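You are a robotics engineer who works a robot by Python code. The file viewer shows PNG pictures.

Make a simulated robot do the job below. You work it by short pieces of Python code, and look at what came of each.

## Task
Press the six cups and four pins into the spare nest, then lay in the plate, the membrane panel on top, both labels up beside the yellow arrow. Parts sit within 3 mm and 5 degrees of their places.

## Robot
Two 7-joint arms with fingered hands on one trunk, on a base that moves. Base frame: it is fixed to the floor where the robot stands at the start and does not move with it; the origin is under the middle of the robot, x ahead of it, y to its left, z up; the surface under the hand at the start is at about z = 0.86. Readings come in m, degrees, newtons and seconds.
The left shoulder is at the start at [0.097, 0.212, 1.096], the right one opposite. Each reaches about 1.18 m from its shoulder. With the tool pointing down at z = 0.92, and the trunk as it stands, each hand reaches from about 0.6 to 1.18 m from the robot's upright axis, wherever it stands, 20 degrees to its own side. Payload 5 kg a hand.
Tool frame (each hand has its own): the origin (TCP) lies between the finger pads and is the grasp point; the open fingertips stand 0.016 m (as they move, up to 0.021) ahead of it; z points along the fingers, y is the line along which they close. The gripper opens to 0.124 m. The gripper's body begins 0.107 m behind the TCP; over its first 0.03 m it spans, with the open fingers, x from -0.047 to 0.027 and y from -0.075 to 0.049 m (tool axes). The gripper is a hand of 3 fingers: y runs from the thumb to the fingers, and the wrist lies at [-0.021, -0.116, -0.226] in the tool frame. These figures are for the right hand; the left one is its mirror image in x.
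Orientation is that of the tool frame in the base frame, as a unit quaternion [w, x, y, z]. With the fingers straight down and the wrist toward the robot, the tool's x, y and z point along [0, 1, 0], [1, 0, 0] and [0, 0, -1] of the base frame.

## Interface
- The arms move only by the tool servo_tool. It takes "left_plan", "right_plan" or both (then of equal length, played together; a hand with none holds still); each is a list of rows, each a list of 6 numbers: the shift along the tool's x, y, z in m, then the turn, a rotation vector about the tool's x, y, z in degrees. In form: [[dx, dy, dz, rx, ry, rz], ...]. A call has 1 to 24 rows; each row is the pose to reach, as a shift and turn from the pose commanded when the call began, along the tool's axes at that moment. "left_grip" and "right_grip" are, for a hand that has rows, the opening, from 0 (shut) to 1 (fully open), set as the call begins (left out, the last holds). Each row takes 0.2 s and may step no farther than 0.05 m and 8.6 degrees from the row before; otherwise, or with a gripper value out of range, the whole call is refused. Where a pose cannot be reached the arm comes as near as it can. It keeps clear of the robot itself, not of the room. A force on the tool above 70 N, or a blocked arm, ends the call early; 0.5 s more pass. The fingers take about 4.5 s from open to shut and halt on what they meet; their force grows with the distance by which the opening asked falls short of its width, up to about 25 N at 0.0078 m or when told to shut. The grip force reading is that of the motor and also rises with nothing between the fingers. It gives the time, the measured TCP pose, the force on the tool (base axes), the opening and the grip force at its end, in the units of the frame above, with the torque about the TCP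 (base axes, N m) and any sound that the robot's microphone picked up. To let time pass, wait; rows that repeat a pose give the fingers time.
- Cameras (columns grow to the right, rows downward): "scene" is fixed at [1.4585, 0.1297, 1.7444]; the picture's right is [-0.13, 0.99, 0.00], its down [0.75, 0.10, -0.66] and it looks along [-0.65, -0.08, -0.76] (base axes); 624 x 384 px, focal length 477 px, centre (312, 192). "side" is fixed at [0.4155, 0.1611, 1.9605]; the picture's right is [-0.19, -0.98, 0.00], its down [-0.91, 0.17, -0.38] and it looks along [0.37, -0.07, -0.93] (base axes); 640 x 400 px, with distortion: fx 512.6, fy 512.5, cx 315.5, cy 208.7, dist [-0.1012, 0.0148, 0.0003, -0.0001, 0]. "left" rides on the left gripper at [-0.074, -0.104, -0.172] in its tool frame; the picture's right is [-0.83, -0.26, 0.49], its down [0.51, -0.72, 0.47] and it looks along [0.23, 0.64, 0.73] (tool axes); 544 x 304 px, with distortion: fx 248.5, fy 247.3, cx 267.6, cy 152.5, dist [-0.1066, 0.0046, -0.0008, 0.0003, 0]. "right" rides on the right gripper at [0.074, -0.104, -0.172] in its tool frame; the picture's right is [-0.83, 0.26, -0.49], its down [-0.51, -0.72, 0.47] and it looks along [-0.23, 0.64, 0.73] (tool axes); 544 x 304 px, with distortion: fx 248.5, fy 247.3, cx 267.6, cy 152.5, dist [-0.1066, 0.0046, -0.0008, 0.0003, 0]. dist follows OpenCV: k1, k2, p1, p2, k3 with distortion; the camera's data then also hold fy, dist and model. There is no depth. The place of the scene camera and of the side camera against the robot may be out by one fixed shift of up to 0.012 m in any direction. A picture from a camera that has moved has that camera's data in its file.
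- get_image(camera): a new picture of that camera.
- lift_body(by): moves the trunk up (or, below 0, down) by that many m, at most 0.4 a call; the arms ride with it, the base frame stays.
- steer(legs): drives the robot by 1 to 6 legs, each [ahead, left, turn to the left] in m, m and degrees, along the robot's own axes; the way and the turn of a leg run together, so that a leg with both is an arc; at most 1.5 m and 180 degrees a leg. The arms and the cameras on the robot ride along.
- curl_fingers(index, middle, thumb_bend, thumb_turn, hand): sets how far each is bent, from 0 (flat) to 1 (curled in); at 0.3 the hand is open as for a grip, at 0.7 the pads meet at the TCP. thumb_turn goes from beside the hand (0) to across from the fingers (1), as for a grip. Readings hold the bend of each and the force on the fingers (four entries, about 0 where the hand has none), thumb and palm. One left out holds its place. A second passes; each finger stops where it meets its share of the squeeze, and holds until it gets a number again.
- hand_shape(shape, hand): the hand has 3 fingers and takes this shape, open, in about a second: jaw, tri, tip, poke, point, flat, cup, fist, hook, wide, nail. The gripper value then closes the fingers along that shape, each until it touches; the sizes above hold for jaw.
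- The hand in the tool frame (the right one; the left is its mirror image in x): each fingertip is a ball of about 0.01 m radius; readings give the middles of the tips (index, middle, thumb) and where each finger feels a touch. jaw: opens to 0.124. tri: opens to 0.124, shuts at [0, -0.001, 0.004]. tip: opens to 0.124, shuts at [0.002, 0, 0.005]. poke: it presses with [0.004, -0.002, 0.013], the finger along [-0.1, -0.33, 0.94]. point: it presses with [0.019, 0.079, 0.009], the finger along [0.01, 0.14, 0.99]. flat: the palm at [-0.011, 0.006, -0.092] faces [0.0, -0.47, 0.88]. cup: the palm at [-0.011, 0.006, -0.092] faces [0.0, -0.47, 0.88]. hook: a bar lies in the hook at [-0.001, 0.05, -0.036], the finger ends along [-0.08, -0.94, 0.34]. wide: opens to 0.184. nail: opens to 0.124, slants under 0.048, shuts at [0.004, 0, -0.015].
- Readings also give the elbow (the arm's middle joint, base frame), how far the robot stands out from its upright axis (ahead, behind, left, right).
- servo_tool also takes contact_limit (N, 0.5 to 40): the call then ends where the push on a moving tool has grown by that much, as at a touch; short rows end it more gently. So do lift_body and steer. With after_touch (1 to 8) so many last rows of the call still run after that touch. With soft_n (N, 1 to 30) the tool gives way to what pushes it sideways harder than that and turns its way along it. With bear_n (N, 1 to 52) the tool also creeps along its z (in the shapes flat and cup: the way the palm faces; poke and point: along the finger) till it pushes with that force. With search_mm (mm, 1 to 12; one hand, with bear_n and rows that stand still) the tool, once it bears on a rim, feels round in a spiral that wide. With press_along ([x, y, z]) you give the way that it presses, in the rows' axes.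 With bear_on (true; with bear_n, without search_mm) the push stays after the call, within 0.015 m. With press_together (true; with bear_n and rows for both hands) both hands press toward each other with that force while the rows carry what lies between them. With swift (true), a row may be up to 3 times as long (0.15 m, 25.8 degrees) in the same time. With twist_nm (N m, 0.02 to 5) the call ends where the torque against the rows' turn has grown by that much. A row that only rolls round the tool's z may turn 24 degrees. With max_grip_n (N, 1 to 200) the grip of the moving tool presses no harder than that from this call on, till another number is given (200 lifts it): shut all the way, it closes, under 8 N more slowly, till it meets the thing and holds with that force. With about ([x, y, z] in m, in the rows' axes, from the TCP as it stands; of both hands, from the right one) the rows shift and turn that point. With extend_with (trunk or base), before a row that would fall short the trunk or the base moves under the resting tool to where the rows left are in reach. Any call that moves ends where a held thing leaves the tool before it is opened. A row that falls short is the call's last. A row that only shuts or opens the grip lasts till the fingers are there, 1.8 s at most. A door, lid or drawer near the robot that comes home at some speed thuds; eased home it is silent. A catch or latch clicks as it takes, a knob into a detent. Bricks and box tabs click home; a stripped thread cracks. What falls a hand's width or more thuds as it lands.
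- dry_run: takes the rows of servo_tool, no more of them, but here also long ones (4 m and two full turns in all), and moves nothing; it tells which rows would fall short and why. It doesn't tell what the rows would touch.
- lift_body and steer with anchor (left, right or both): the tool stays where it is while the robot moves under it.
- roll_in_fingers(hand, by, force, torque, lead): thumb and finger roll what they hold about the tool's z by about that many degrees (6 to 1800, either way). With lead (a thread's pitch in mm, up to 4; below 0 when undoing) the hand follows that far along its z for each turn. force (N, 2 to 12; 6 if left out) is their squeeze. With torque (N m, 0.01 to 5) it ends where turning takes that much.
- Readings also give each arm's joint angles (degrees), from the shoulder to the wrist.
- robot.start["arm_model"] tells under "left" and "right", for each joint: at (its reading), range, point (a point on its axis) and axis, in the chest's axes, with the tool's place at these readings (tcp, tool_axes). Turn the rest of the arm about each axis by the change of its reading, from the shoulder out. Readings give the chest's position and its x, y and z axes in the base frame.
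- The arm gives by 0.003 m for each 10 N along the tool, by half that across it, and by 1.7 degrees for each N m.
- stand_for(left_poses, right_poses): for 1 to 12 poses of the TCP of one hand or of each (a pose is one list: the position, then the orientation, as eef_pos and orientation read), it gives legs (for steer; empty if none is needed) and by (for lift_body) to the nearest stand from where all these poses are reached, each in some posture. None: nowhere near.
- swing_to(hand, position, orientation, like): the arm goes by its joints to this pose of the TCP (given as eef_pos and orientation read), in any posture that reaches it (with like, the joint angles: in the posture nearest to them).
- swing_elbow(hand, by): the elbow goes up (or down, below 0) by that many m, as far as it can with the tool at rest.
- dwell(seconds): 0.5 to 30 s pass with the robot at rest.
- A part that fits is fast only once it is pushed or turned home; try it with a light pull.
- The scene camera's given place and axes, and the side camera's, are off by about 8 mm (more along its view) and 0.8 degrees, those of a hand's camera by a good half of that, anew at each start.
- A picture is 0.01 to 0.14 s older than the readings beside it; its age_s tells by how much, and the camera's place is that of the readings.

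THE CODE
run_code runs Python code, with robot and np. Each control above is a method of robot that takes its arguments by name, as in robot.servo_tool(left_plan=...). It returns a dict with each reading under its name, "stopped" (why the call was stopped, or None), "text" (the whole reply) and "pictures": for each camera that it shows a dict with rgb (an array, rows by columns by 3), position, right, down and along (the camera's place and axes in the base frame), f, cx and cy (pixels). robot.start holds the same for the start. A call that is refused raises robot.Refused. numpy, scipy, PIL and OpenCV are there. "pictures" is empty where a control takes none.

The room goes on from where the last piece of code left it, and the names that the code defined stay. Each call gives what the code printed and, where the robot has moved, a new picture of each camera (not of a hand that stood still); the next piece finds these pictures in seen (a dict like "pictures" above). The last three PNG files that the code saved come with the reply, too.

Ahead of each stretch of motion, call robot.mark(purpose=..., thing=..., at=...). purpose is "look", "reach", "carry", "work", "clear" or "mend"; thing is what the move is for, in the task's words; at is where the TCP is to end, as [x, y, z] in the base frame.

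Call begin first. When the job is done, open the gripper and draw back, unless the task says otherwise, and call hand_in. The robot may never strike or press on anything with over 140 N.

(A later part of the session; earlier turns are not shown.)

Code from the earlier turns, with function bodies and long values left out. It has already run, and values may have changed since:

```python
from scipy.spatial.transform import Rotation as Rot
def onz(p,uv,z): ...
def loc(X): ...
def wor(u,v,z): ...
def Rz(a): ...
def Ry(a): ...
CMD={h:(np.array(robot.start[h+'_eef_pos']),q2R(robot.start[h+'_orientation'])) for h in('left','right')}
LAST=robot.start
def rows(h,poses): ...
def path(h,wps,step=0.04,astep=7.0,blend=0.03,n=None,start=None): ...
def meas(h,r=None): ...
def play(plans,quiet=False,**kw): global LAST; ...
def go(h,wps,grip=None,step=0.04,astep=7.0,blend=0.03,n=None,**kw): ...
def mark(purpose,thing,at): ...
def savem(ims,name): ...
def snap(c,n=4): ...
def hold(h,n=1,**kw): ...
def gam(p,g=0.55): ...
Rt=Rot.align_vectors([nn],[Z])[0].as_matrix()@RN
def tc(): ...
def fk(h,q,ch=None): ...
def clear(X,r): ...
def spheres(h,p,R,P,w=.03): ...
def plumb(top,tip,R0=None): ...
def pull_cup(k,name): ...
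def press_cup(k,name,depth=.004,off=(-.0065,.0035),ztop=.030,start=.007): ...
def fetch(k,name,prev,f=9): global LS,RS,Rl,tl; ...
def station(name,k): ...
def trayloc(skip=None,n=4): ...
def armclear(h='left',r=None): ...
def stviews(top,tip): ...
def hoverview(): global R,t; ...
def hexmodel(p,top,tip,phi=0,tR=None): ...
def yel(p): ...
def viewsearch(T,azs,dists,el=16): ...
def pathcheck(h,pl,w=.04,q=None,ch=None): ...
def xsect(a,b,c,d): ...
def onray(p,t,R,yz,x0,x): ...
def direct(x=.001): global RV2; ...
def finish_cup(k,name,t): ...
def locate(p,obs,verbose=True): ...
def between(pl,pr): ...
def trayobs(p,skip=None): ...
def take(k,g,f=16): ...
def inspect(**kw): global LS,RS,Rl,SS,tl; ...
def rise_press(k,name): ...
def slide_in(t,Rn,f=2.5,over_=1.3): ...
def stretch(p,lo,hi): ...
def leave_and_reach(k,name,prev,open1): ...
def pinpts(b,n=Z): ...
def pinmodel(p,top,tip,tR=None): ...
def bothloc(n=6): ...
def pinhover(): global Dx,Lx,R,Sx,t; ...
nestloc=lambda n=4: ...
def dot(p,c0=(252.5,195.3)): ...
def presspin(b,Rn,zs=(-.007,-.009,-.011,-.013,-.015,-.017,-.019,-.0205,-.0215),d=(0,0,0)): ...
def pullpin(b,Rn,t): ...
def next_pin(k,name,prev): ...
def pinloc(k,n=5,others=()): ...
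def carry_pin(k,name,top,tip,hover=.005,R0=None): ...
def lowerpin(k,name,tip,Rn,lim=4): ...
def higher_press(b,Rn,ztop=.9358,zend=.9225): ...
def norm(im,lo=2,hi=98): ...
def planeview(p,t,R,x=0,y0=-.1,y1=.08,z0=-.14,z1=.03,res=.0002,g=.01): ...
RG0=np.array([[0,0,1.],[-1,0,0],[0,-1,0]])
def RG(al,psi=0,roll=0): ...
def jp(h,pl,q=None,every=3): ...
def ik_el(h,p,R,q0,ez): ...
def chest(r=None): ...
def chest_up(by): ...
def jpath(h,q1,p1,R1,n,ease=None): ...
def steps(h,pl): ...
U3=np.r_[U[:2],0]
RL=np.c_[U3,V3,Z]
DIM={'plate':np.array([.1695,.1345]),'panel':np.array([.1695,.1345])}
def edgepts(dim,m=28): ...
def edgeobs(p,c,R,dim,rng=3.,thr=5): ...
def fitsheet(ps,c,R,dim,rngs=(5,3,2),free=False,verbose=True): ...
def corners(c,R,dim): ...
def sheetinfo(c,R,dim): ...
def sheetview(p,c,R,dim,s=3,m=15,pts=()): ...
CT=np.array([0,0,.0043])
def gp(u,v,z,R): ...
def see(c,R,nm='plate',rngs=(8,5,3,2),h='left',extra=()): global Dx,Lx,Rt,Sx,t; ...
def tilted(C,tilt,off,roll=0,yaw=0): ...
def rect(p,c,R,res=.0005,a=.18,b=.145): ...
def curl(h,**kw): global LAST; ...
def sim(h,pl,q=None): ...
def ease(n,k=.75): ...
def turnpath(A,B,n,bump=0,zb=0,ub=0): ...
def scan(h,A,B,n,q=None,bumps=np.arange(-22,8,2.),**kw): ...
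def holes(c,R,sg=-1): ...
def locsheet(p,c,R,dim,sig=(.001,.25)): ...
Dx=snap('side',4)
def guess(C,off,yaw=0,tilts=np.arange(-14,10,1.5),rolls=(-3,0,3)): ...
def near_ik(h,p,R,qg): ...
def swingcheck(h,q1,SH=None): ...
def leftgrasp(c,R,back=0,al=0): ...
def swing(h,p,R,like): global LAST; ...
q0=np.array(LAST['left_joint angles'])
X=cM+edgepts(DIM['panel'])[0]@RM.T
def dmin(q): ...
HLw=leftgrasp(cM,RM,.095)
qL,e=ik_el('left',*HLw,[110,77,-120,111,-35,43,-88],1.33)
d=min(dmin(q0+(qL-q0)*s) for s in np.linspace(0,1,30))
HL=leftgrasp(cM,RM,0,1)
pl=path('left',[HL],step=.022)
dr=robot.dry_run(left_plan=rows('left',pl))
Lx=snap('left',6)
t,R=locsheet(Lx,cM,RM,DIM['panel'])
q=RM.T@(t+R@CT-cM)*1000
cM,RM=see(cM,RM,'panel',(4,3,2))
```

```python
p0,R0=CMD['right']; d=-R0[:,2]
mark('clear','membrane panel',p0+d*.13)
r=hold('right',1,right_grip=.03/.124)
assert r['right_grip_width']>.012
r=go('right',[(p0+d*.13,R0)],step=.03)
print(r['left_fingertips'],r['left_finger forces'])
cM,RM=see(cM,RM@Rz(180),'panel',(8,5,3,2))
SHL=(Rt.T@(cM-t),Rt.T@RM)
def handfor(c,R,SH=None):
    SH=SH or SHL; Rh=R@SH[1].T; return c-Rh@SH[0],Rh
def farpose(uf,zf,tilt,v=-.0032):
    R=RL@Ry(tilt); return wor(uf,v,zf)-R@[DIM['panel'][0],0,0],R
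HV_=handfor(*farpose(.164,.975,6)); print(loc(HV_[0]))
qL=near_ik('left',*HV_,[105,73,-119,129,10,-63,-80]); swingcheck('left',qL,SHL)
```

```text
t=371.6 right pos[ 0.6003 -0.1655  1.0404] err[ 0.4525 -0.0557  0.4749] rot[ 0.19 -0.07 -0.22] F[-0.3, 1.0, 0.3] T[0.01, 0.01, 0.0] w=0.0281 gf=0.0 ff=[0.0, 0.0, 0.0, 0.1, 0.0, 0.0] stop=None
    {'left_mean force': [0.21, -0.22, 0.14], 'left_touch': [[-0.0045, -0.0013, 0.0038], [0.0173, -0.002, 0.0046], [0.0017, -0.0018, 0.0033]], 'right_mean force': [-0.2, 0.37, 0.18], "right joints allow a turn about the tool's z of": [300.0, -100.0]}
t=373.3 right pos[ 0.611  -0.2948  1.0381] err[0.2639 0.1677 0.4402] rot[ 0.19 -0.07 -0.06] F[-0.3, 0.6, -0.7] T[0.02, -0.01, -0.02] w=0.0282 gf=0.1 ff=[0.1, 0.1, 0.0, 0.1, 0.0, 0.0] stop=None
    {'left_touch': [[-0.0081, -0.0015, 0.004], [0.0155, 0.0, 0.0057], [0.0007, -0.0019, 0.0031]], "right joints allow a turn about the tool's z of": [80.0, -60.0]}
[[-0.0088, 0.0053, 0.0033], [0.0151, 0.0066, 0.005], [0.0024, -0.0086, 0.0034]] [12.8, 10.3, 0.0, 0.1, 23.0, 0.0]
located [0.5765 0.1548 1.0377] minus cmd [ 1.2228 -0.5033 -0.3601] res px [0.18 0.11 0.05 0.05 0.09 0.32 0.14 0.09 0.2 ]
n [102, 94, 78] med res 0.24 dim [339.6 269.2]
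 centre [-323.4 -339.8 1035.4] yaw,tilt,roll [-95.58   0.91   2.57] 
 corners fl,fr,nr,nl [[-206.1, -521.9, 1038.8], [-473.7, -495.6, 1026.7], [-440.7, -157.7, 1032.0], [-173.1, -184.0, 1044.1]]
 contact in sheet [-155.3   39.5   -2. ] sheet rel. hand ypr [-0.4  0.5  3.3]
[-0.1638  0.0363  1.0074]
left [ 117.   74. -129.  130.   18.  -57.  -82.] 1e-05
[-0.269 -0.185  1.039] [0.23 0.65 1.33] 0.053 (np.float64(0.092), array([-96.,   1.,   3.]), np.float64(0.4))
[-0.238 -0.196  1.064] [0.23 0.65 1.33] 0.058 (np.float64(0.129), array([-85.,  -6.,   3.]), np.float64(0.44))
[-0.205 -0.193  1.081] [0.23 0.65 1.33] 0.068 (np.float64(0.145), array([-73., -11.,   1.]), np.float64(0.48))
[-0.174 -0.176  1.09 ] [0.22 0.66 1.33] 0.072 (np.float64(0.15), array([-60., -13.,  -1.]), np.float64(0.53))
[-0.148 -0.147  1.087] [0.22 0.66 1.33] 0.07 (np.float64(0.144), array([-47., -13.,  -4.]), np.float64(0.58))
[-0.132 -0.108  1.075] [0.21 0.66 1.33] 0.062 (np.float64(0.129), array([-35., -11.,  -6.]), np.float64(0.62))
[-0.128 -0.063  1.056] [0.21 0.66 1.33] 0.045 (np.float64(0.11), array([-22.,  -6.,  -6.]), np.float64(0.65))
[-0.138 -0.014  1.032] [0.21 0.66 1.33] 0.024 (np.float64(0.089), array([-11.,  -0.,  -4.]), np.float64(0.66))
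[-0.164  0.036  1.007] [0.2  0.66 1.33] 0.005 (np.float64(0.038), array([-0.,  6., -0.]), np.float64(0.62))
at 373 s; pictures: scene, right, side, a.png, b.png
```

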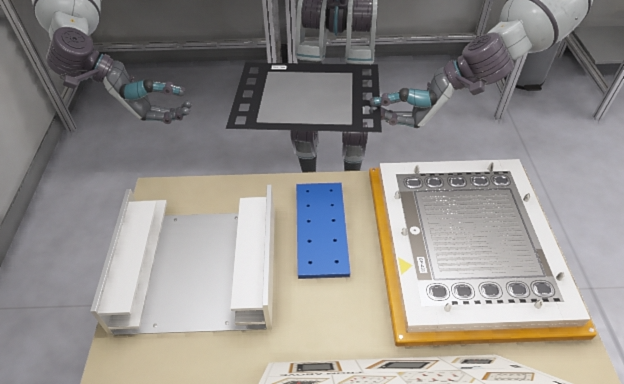

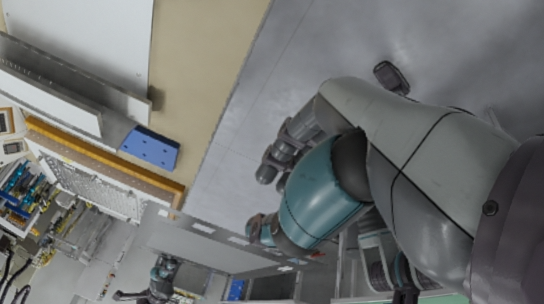

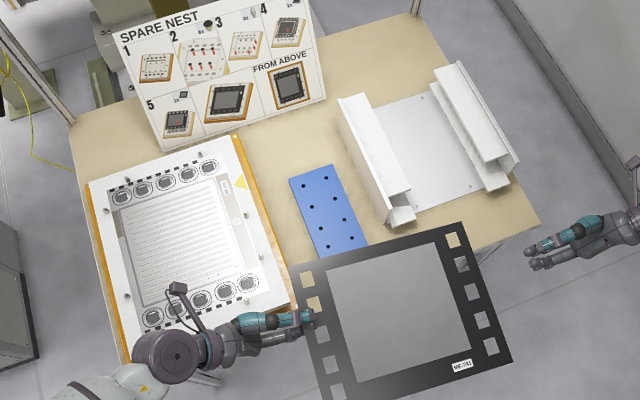

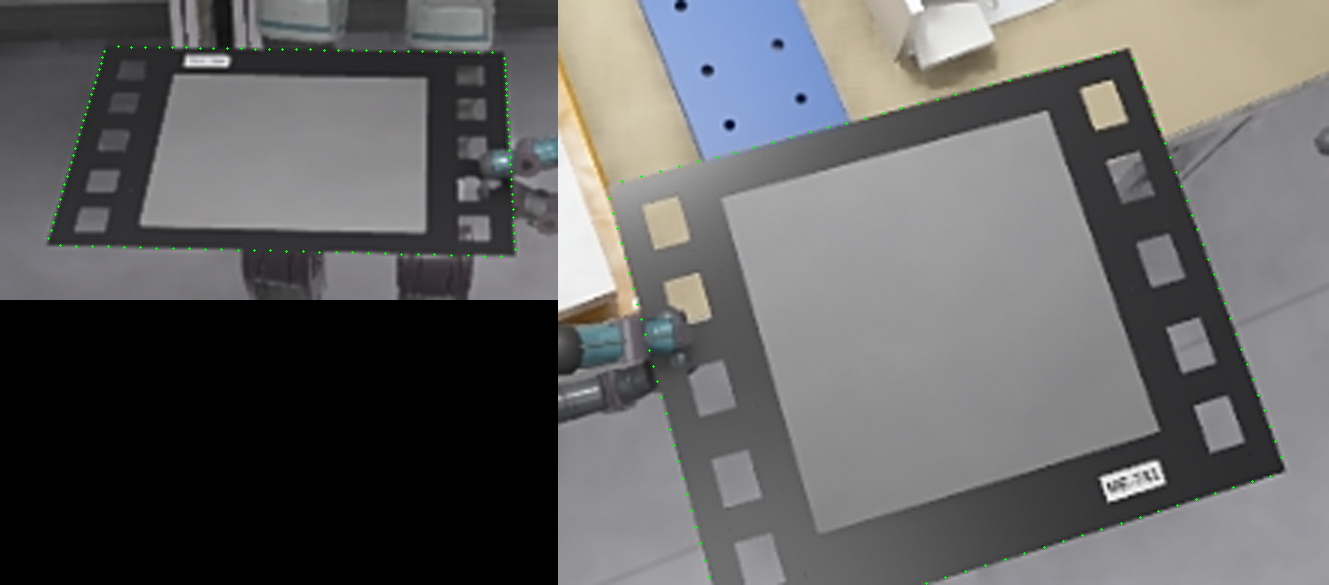

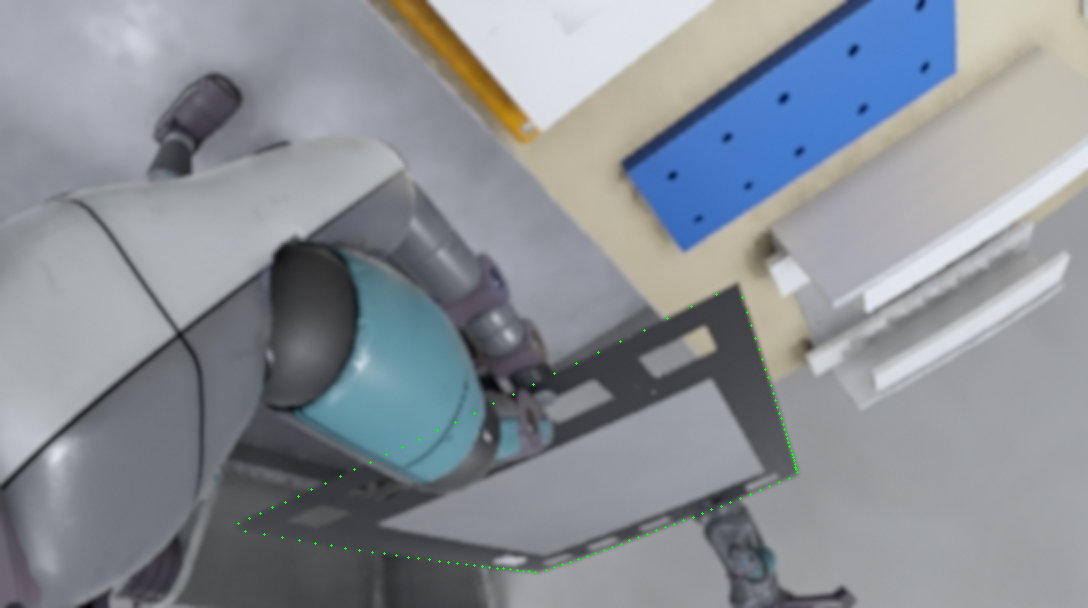

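```python
cu=[loc(onz(Dx,uv,.86)) for uv in ((165,151),(327,98))]; print(cu)
assert min(c[0] for c in cu)>.24
HV_=handfor(*farpose(.160,.965,8)); qL,e=ik_el('left',*HV_,qL,1.32); print(qL.round(),loc(HV_[0]))
mark('carry','membrane panel',wor(-.158,.036,.94))
r=swing('left',*HV_,qL)
t,R=meas('left'); cM,RM=see(t+R@SHL[0],R@SHL[1],'panel',(6,4,3,2))
```

```text
[array([ 0.2529, -0.0136,  0.86  ]), array([ 0.2513, -0.432 ,  0.86  ])]
[ 110.   76. -120.  131.   23.  -58.  -87.] [-0.1665  0.0363  1.0088]
Traceback (most recent call last):
  File "code183", line 5, in <module>
    r=swing('left',*HV_,qL)
  File "code178", line 3, in swing
    r=robot.swing_to(hand=h,position=[float(a) for a in p],orientation=[float(a) for a in R2q(R)],like=[float(a) for a in like]); LAST=r; LOG.append({k:v for k,v in r.items() if k!='pictures'})
Refused: it found no way there; nothing moved
at 373 s; pictures: scene, side
```

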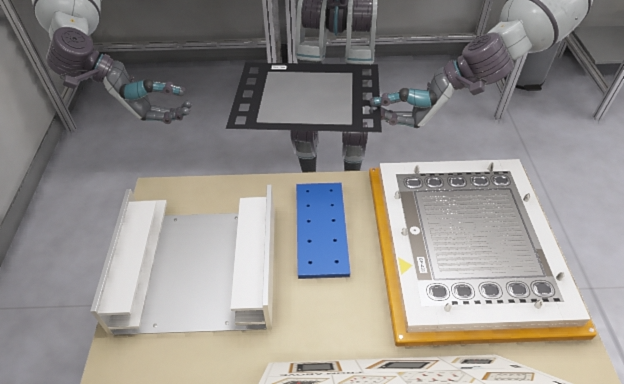

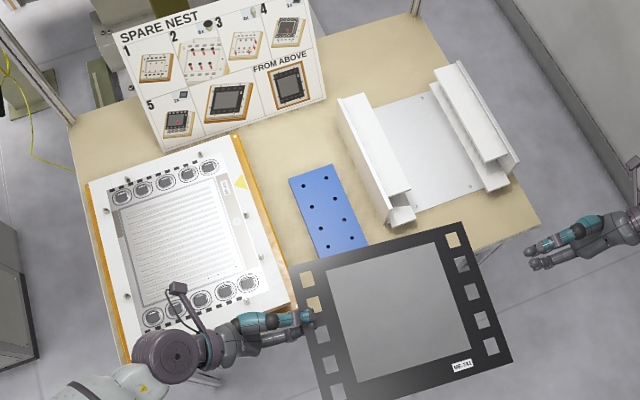

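```python
CMD['left']=(t,CMD['left'][1])
for ez_ in (1.30,1.32,1.335):
    qL,e=ik_el('left',*HV_,qL,ez_); pl=jpath('left',qL,*HV_,24); steps('left',pl)
    Q,e,dq,C=sim('left',pl); print(qL.round(),Q[-1].round(),round(e,4),round(dq)); print(Q[6:16,4:].round().tolist())
    print(robot.dry_run(left_plan=rows('left',pl))['text'][:400])
```

```text
left 24 max step 0.027 7.6
[  99.   77. -108.  131.   23.  -60.  -90.] [ 129.   71. -142.  131.   21.  -56.  -78.] 0.0002 8
[[-34.0, 21.0, -76.0], [-32.0, 16.0, -75.0], [-30.0, 10.0, -74.0], [-29.0, 3.0, -71.0], [-28.0, -5.0, -69.0], [-23.0, -12.0, -68.0], [-18.0, -19.0, -69.0], [-11.0, -26.0, -70.0], [-5.0, -32.0, -72.0], [0.0, -37.0, -73.0]]
every row is in reach
left fingertips at the last pose, as now bent (base frame): [[0.64, 0.399, 1.005], [0.645, 0.376, 1.004], [0.643, 0.389, 1.02]]
left 24 max step 0.027 7.5
[ 110.   76. -120.  131.   23.  -58.  -87.] [ 133.   69. -147.  131.   20.  -55.  -76.] 0.0003 8
[[-35.0, 21.0, -75.0], [-34.0, 16.0, -73.0], [-33.0, 10.0, -71.0], [-32.0, 3.0, -68.0], [-31.0, -4.0, -64.0], [-26.0, -12.0, -63.0], [-20.0, -19.0, -64.0], [-14.0, -25.0, -65.0], [-8.0, -31.0, -67.0], [-2.0, -36.0, -68.0]]
every row is in reach
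left fingertips at the last pose, as now bent (base frame): [[0.64, 0.399, 1.005], [0.645, 0.376, 1.004], [0.643, 0.389, 1.02]]
left 24 max step 0.026 7.5
[ 117.   74. -128.  131.   22.  -58.  -84.] [ 133.   69. -147.  131.   20.  -55.  -76.] 0.0003 8
[[-36.0, 21.0, -74.0], [-35.0, 16.0, -72.0], [-34.0, 11.0, -69.0], [-34.0, 4.0, -65.0], [-33.0, -4.0, -61.0], [-29.0, -12.0, -60.0], [-22.0, -19.0, -61.0], [-16.0, -25.0, -62.0], [-9.0, -31.0, -63.0], [-2.0, -35.0, -67.0]]
every row is in reach
left fingertips at the last pose, as now bent (base frame): [[0.64, 0.399, 1.005], [0.645, 0.376, 1.004], [0.643, 0.389, 1.02]]
at 373 s; pictures: scene, side
```

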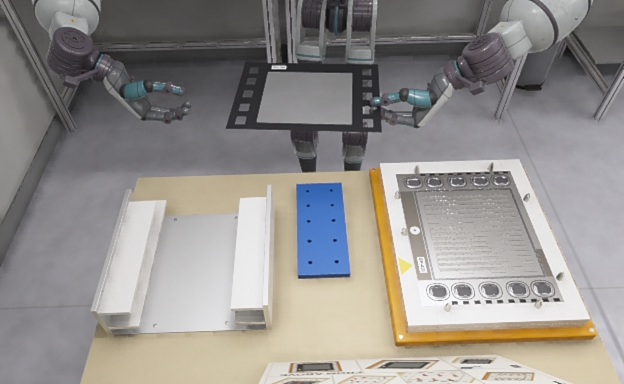

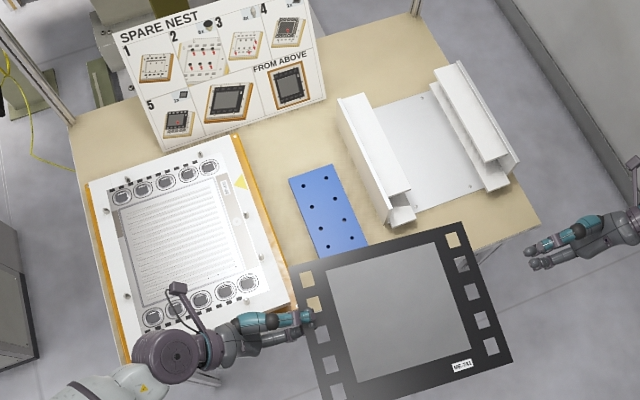

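```python
qL,e=ik_el('left',*HV_,qL,1.285); pl=jpath('left',qL,*HV_,24); steps('left',pl)
Q,e,dq,C=sim('left',pl); print(Q[-1].round(),round(e,4),round(dq))
XX=np.vstack([p+R@SHL[0]+edgepts(DIM['panel'])[0]@(R@SHL[1]).T for p,R in pl]); print(loc(XX).max(0),loc(XX).min(0),clear(XX,0).min())
assert dq<15 and e<.002 and loc(XX)[:,0].max()<.23 and robot.dry_run(left_plan=rows('left',pl))['text'].startswith('every')
mark('carry','membrane panel',wor(-.158,.036,.94))
r=play({'left':pl}); print(r['left_joint angles'],r['left_fingertips'])
t,R=meas('left'); cM,RM=see(t+R@SHL[0],R@SHL[1],'panel',(6,4,3,2))
```

```text
left 24 max step 0.027 7.6
[ 122.   73. -134.  131.   22.  -57.  -82.] 0.0002 8
[0.2157 0.1314 1.213 ] [-0.4669 -0.5525  0.965 ] 0.028000000000000025
t=378.5 left pos[0.6372 0.3884 1.0096] err[-1.9877 -1.651   0.7563] rot[-0.17  0.2  -0.  ] F[0.1, 0.2, 0.2] T[0.0, 0.0, 0.02] w=0.0 gf=25.4 ff=[12.6, 9.5, 0.2, 0.0, 21.8, 0.0] stop=None
    {'left_touch': [[-0.0103, -0.0017, 0.0049], [0.0152, -0.0008, 0.0058], [-0.0006, -0.0019, 0.003]], "left joints allow a turn about the tool's z of": [90.0, -50.0]}
[111.9, 75.4, -121.7, 130.6, 23.0, -58.2, -86.5] [[-0.0104, 0.0051, 0.0049], [0.015, 0.0068, 0.0045], [-0.0001, -0.0103, 0.003]]
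n [98, 107, 99] med res 0.18 dim [339.6 269.2]
 centre [-11.   -8.7 989.2] yaw,tilt,roll [-2.36  8.7  -3.09] 
 corners fl,fr,nr,nl [[161.1, 118.7, 956.3], [152.2, -150.0, 970.6], [-183.2, -136.1, 1022.0], [-174.3, 132.5, 1007.7]]
 contact in sheet [-155.3   37.9   -1.8] sheet rel. hand ypr [-2.7  1.1  0.5]
at 379 s; pictures: scene, left, side, a.png, b.png
```

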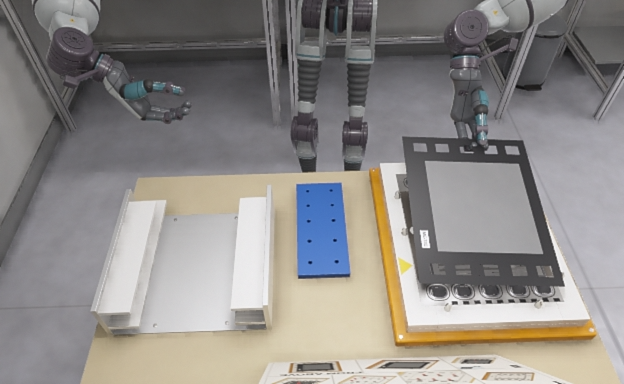

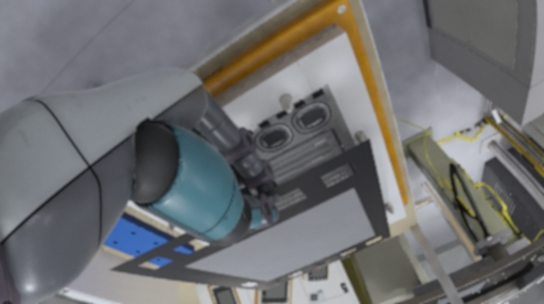

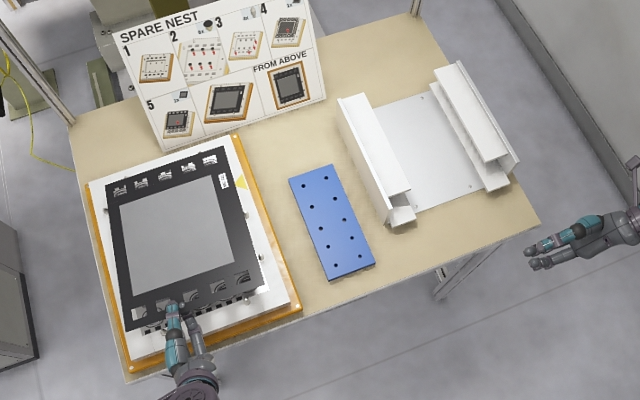

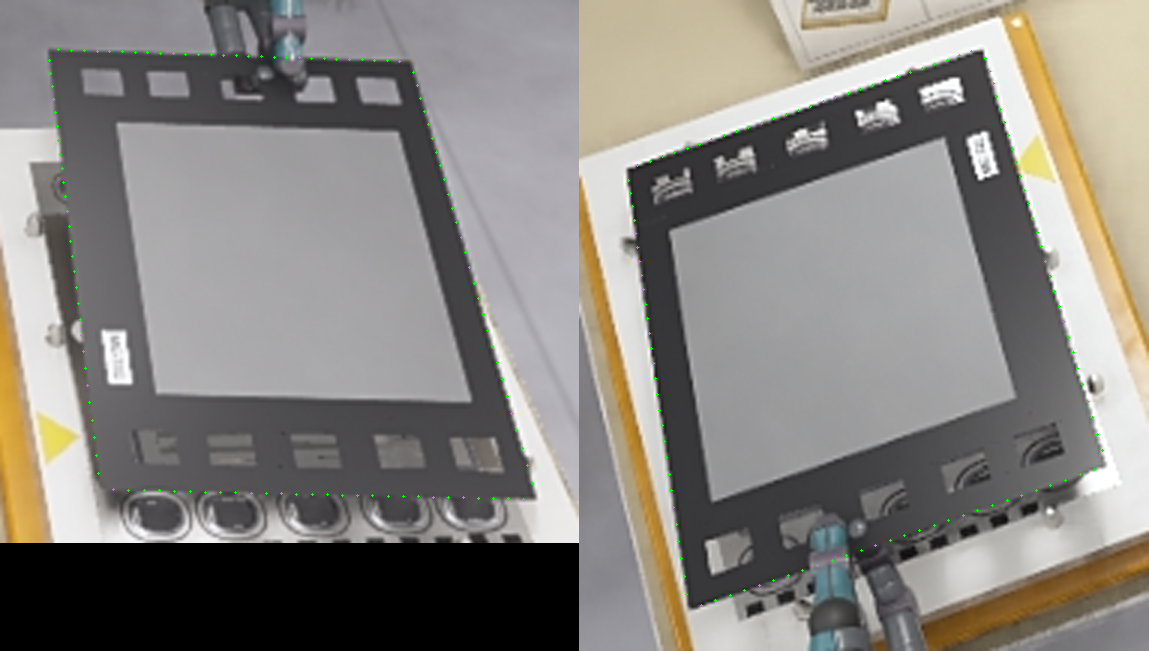

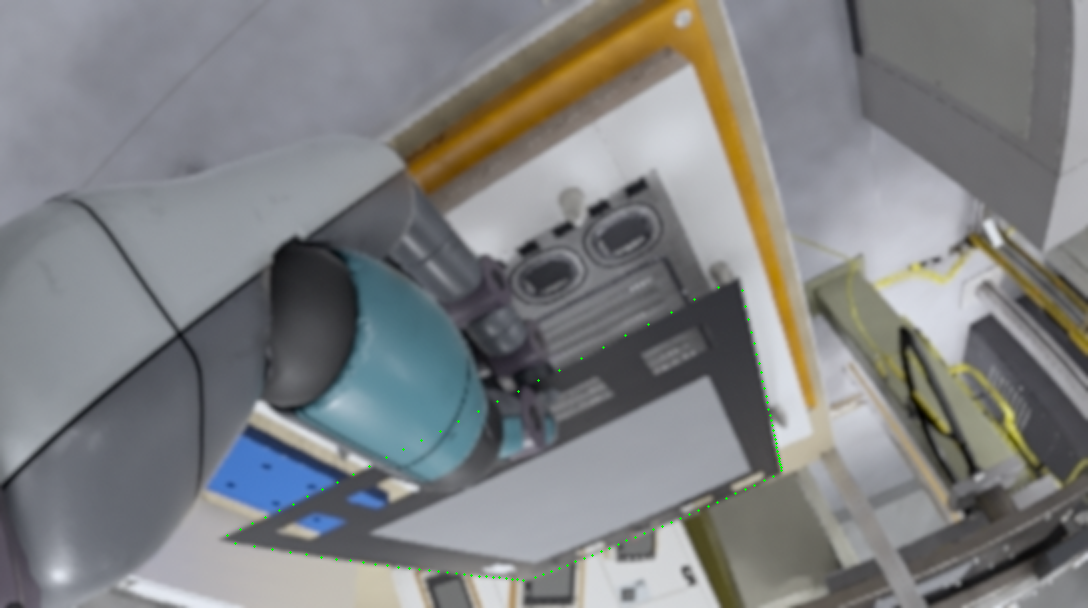

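```python
SHL=(Rt.T@(cM-t),Rt.T@RM); CMD['left']=(t,Rt)
r=go('left',[handfor(*farpose(.166,.943,8.7))],n=7); print(r['left_fingertips'])
t,R=meas('left'); cM,RM=see(t+R@SHL[0],R@SHL[1],'panel',(6,4,3,2))
```

```text
t=380.2 left pos[0.6468 0.3912 0.9936] err[0.7804 1.7085 2.6659] rot[ 0.23 -0.27 -0.14] F[0.6, 0.4, -0.9] T[-0.02, 0.06, -0.02] w=0.0 gf=24.8 ff=[13.2, 9.3, 0.0, 0.0, 22.1, 0.1] stop=None
    {'left_touch': [[-0.0098, -0.0004, 0.0057], [0.0147, -0.0008, 0.0049], [-0.0006, -0.0025, 0.0036]], "left joints allow a turn about the tool's z of": [90.0, -50.0]}
[[-0.0104, 0.0051, 0.0049], [0.015, 0.0068, 0.0045], [0.0006, -0.0094, 0.0031]]
n [108, 109, 106] med res 0.24 dim [339.6 269.2]
 centre [ -1.   -3.9 970.8] yaw,tilt,roll [-0.47  8.42 -0.48] 
 corners fl,fr,nr,nl [[167.9, 129.3, 944.9], [166.0, -139.8, 947.1], [-169.9, -137.1, 996.8], [-168.1, 132.1, 994.6]]
 contact in sheet [-155.4   37.9   -1.8] sheet rel. hand ypr [-3.  1. -0.]
at 380 s; pictures: scene, left, side, a.png, b.png
```

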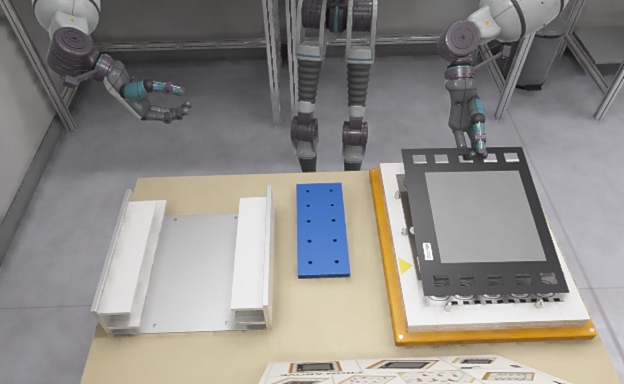

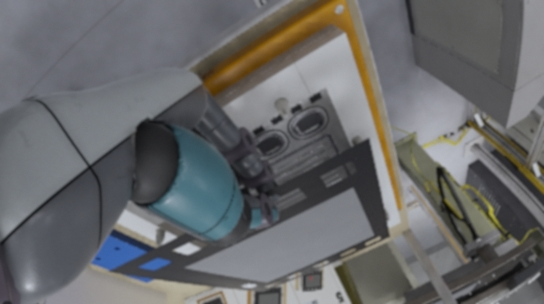

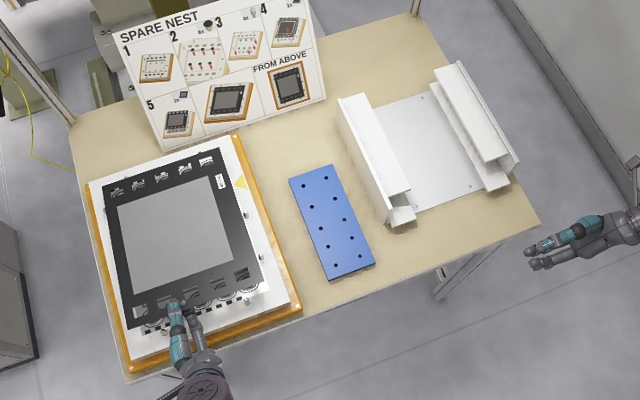

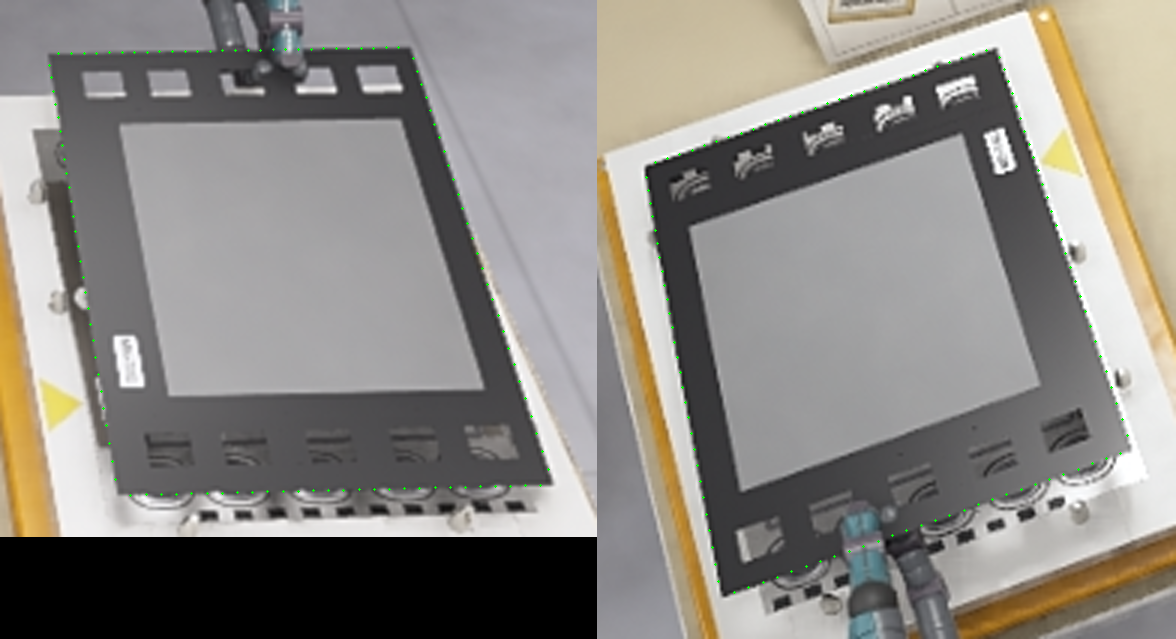

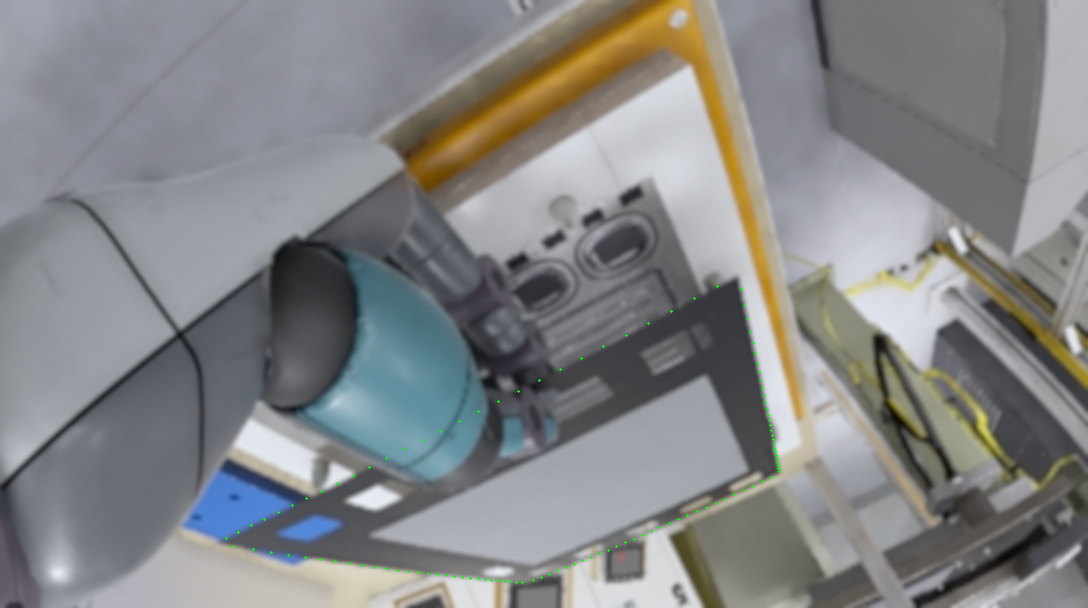

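```python
SHL=(Rt.T@(cM-t),Rt.T@RM); CMD['left']=(t,Rt)
A=handfor(*farpose(.166,.9175,9.8)); yw,al,ro=Rot.from_matrix(RL.T@A[1]@RG0.T).as_euler('ZYX',True); Cc=loc(A[0]+A[1]@CT); print(yw,al,ro,Cc)
v0=Cc[1]
r=go('left',[A,gp(-.1545,v0,.960,RG(24,yw,0))],n=11,blend=.012); print(r['left_fingertips'])
cM,RM=see(*farpose(.167,.9175,8),'panel',(5,3,2))
```

```text
3.0473525520370868 8.750498357800774 0.49502139708413734 [-0.1548  0.0347  0.9711]
t=382.9 left pos[0.6475 0.3898 0.9626] err[0.0597 0.1496 0.851 ] rot[-0.25 -0.05 -0.01] F[1.1, -0.2, -0.5] T[0.07, -0.13, -0.1] w=0.0 gf=24.5 ff=[14.3, 10.2, 0.0, 0.0, 24.5, 0.0] stop=None
    {'left_touch': [[-0.0121, -0.0013, 0.0031], [0.0144, -0.0014, 0.004], [-0.0016, -0.0017, 0.0047]], "left joints allow a turn about the tool's z of": [120.0, -60.0]}
[[-0.0123, 0.0049, 0.0049], [0.0149, 0.0051, 0.0053], [-0.0018, -0.0093, 0.0026]]
located [0.6473 0.39   0.9612] minus cmd [-0.1181  0.3987 -0.5753] res px [0.05 0.04]
n [104, 109, 53] med res 0.14 dim [339.6 269.2]
 centre [ -0.1  -2.  940.8] yaw,tilt,roll [-0.13  7.6  -0.15] 
 corners fl,fr,nr,nl [[168.4, 132.3, 918.0], [167.9, -136.9, 918.7], [-168.7, -136.2, 963.6], [-168.2, 133.0, 962.9]]
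 contact in sheet [-155.6   36.7   -1.9] sheet rel. hand ypr [ -3.3 -16.4   1.3]
at 383 s; pictures: scene, left, side, a.png, b.png
```

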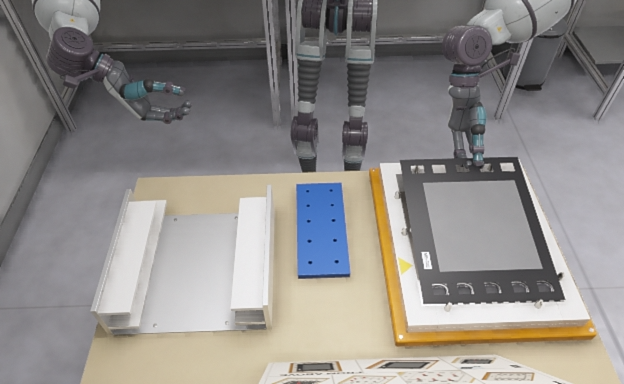

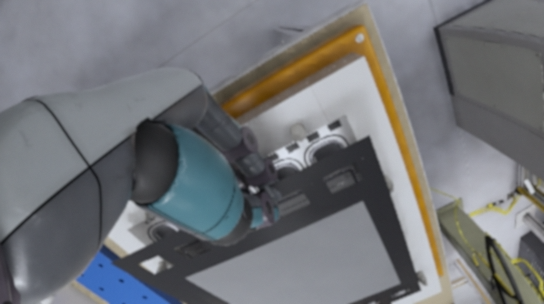

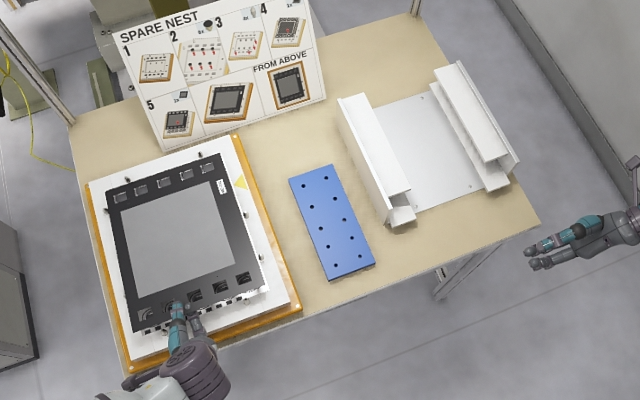

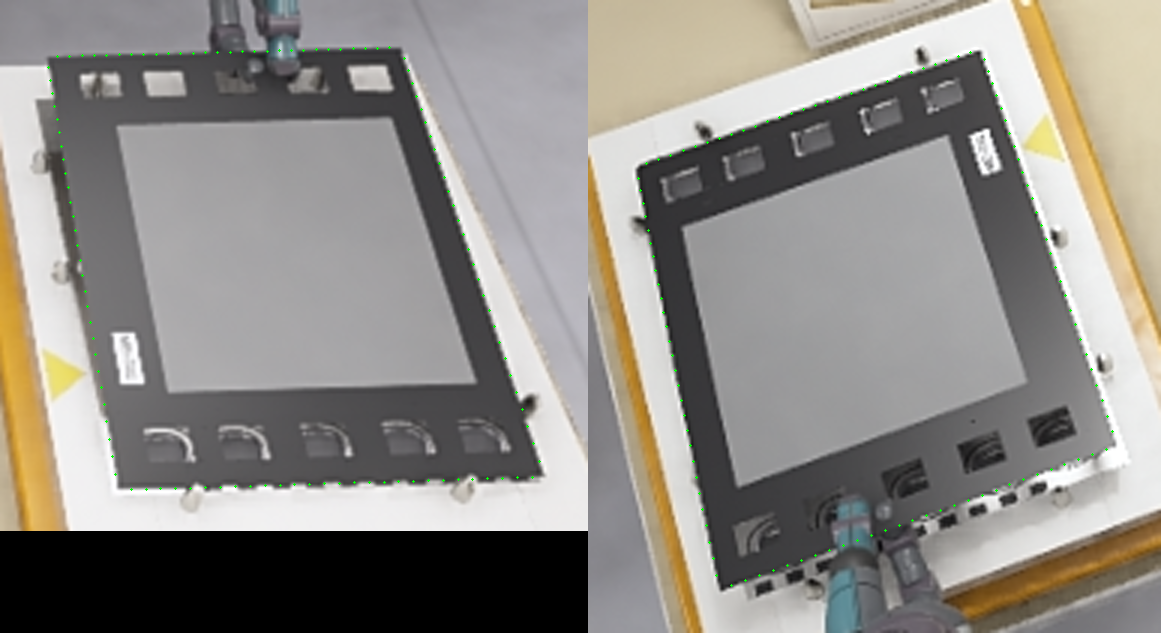

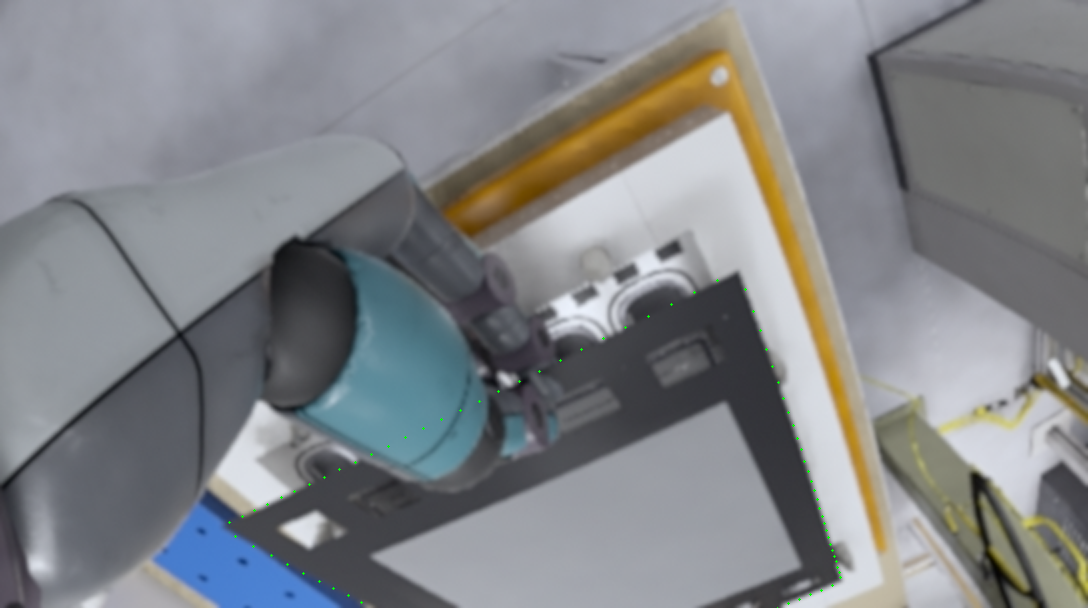

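```python
v0-=.0014; yw-=.6
r=go('left',[gp(-.155,v0,.952,RG(34,yw,0)),gp(-.1555,v0,.9445,RG(41,yw,0))],n=8,blend=.01); print(r['left_fingertips'])
cM,RM=see(*farpose(.169,.9175,5),'panel',(5,3,2))
l=loc(cM)
if abs(l[0])<.003 and abs(l[1]+.0032)<.002:
    curl('left',thumb_bend=.6); cM,RM=see(cM,RM,'panel',(4,3,2))
```

```text
t=384.8 left pos[0.6479 0.3887 0.9481] err[0.5469 0.4144 0.7789] rot[ 0.22 -0.68 -0.29] F[-0.3, -0.5, 1.1] T[0.17, -0.47, -0.14] w=0.0 gf=25.4 ff=[22.5, 11.1, 0.0, 0.0, 35.0, 0.1] stop=None
    {'left_touch': [[-0.0057, 0.0072, -0.0057], [0.0149, 0.0004, 0.0022], [-0.0022, -0.0034, 0.0065]], "left joints allow a turn about the tool's z of": [120.0, -80.0]}
[[-0.0049, 0.0075, 0.0056], [0.0154, 0.007, 0.0044], [-0.0011, -0.009, 0.0034]]
located [0.6474 0.3883 0.9471] minus cmd [ 0.0499  0.0267 -0.238 ] res px [0.05]
n [104, 102, 39] med res 0.24 dim [339.6 269.2]
 centre [  0.4  -2.9 931.4] yaw,tilt,roll [ 0.39  5.   -0.25] 
 corners fl,fr,nr,nl [[168.6, 132.8, 916.0], [170.5, -136.3, 917.1], [-167.8, -138.6, 946.7], [-169.7, 130.6, 945.6]]
 contact in sheet [-156.1   37.2   -0.5] sheet rel. hand ypr [ -2.3 -35.6   1.1]
t=386.1 left pos[0.648  0.388  0.9478] err[ 0.6469 -0.2856  0.4789] rot[-0.06  0.35  0.08] F[-0.8, -0.2, 0.5] T[0.02, 0.01, -0.02] w=0.0185 gf=0.6 ff=[0.2, 0.0, 0.1, 0.0, 0.0, 0.0] stop=None
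    {'left_mean force': [-0.06, -0.33, 0.27], 'right_mean force': [0.05, -0.09, -0.09]}
[[-0.0054, 0.0081, 0.0058], [0.0165, 0.0068, 0.0067], [-0.0014, -0.025, 0.0028]] [0.68, 0.7, 0.6, 1.0]
located [0.6472 0.3887 0.947 ] minus cmd [-0.1109  0.4592 -0.3617] res px [0.08]
n [107, 105, 38] med res 0.14 dim [339.6 269.2]
 centre [  1.4  -4.  933.4] yaw,tilt,roll [-0.33  5.33 -0.01] 
 corners fl,fr,nr,nl [[171.2, 129.6, 917.5], [169.6, -139.6, 917.6], [-168.5, -137.6, 949.2], [-166.9, 131.6, 949.1]]
 contact in sheet [-157.4   36.8   -3.9] sheet rel. hand ypr [ -3.5 -35.8   2.1]
at 386 s; pictures: scene, left, side, a.png, b.png
```

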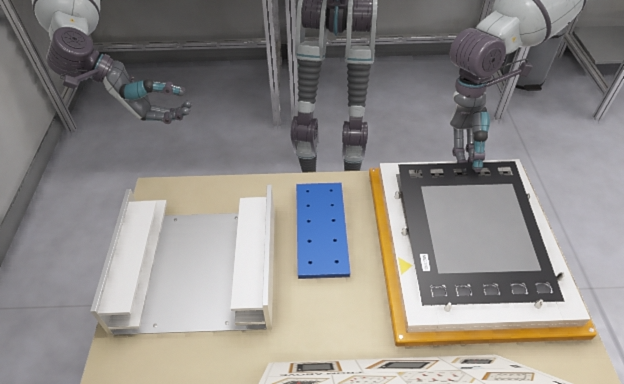

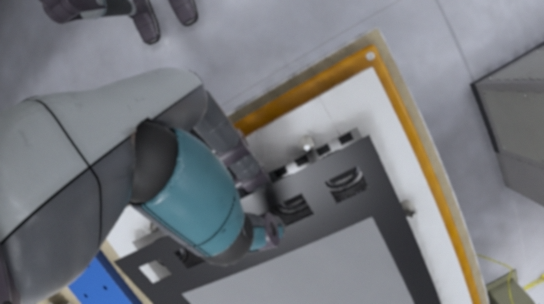

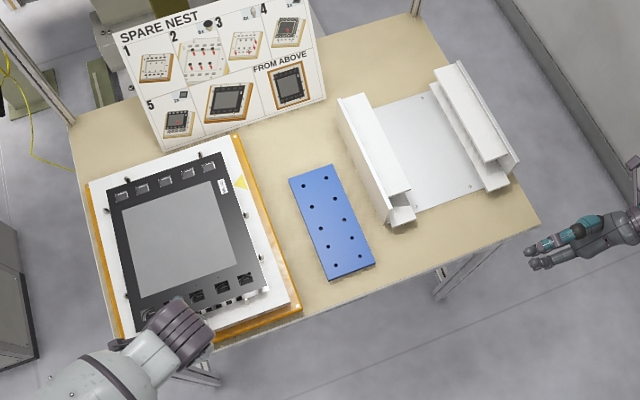

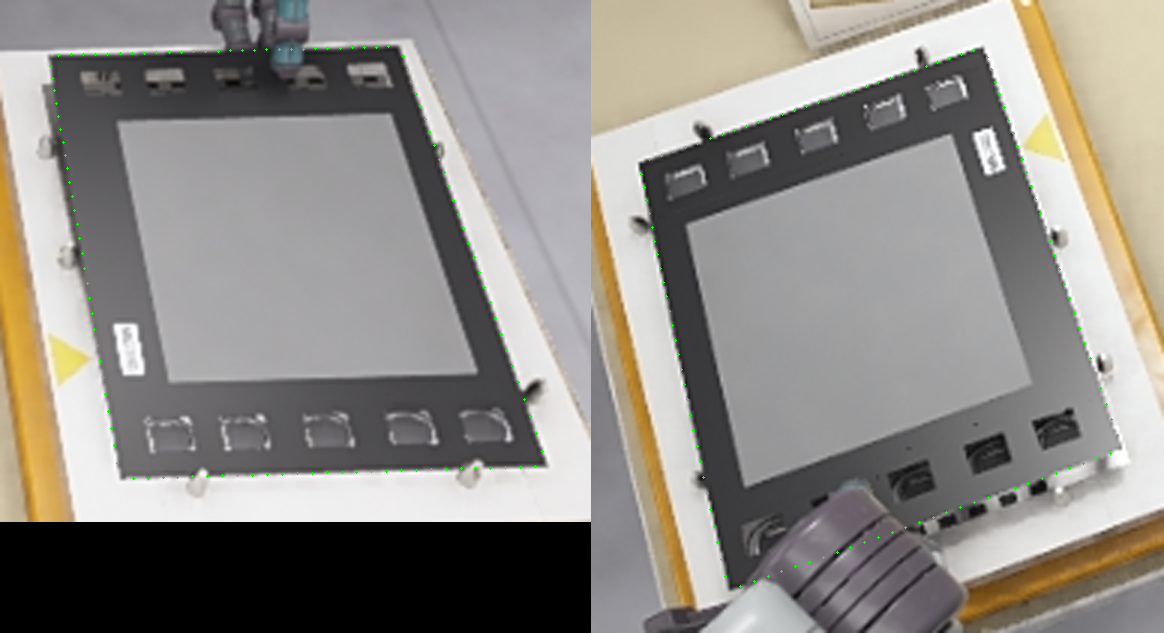

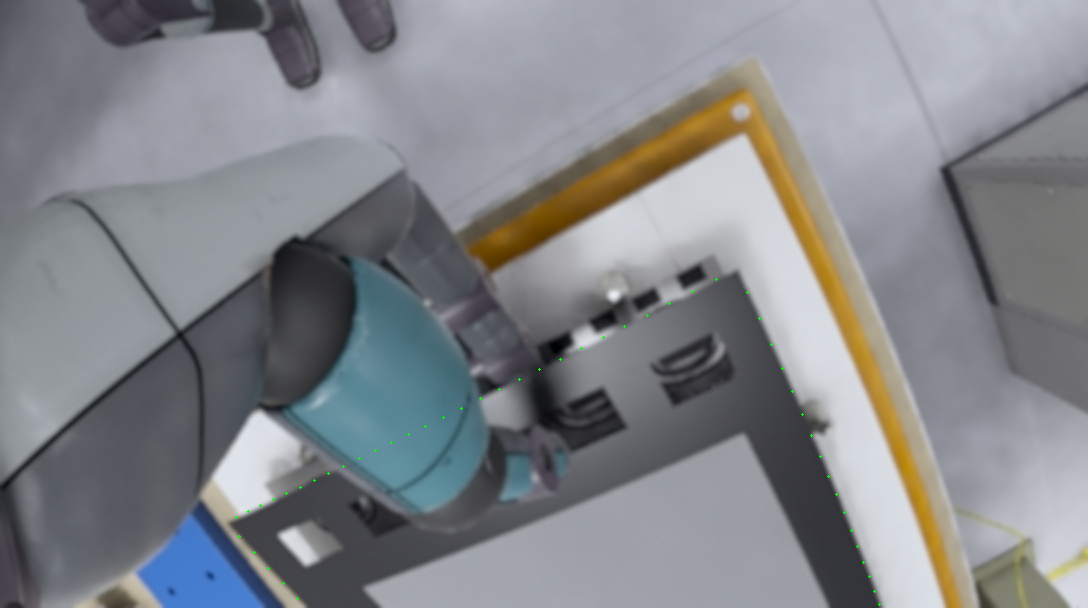

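```python
R0=CMD['left'][1]; CMD['left']=(t,R0)
E0=cM+RM@[-DIM['panel'][0],.0368+.0054,-.0005]; ET=R0.T@(E0-t); print(ET*1000)
pl=[]
for s in np.arange(1,11)/10:
    R_=RG(41+13*min(1,s*1.6),yw,0); pl.append((E0-U3*.001*s+[0,0,-.016*s]-R_@ET,R_))
r=play({'left':pl},contact_limit=2.); print(r['left_fingertips'],r['left_bend'])
cM,RM=see(*farpose(.170,.9175,3.6),'panel',(4,3,2))
```

```text
[-5.9591  4.3175 -7.4944]
t=388.3 left pos[0.6468 0.3871 0.9364] err[ 1.1201 -1.3476  7.3077] rot[-0.02 -0.64  0.04] F[-0.4, 0.3, 0.8] T[0.02, -0.03, 0.0] w=0.0178 gf=1.0 ff=[1.5, 0.0, 0.1, 0.1, 0.7, 0.1] stop=stopped in row 8 (left hand): the force on the tool changed by as much as was asked; the commanded pose now lies on the row's line, as far along as the tool got
    {'left_touch': [[-0.0084, 0.0085, 0.0055], None, [-0.0011, -0.0181, 0.0109]], "left joints allow a turn about the tool's z of": [100.0, -90.0], 'stopped in row 8 (left hand)': "the force on the tool changed by as much as was asked; the commanded pose now lies on the row's line, as far along as the tool got"}
[[-0.0051, 0.0073, 0.0052], [0.0165, 0.0068, 0.0067], [-0.0014, -0.025, 0.0028]] [0.7, 0.7, 0.6, 1.0]
located [0.646  0.387  0.9357] minus cmd [-0.8124 -0.1363 -0.6787] res px [0.06]
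n [109, 103, 31] med res 0.14 dim [339.6 269.2]
 centre [  1.   -4.6 928.7] yaw,tilt,roll [-0.16  3.71  0.12] 
 corners fl,fr,nr,nl [[170.8, 129.5, 918.0], [170.0, -139.7, 917.4], [-168.9, -138.7, 939.4], [-168.1, 130.5, 940.0]]
 contact in sheet [-158.7   36.3   -6.8] sheet rel. hand ypr [ -4.  -49.6   3.4]
at 388 s; pictures: scene, left, side, a.png, b.png
```

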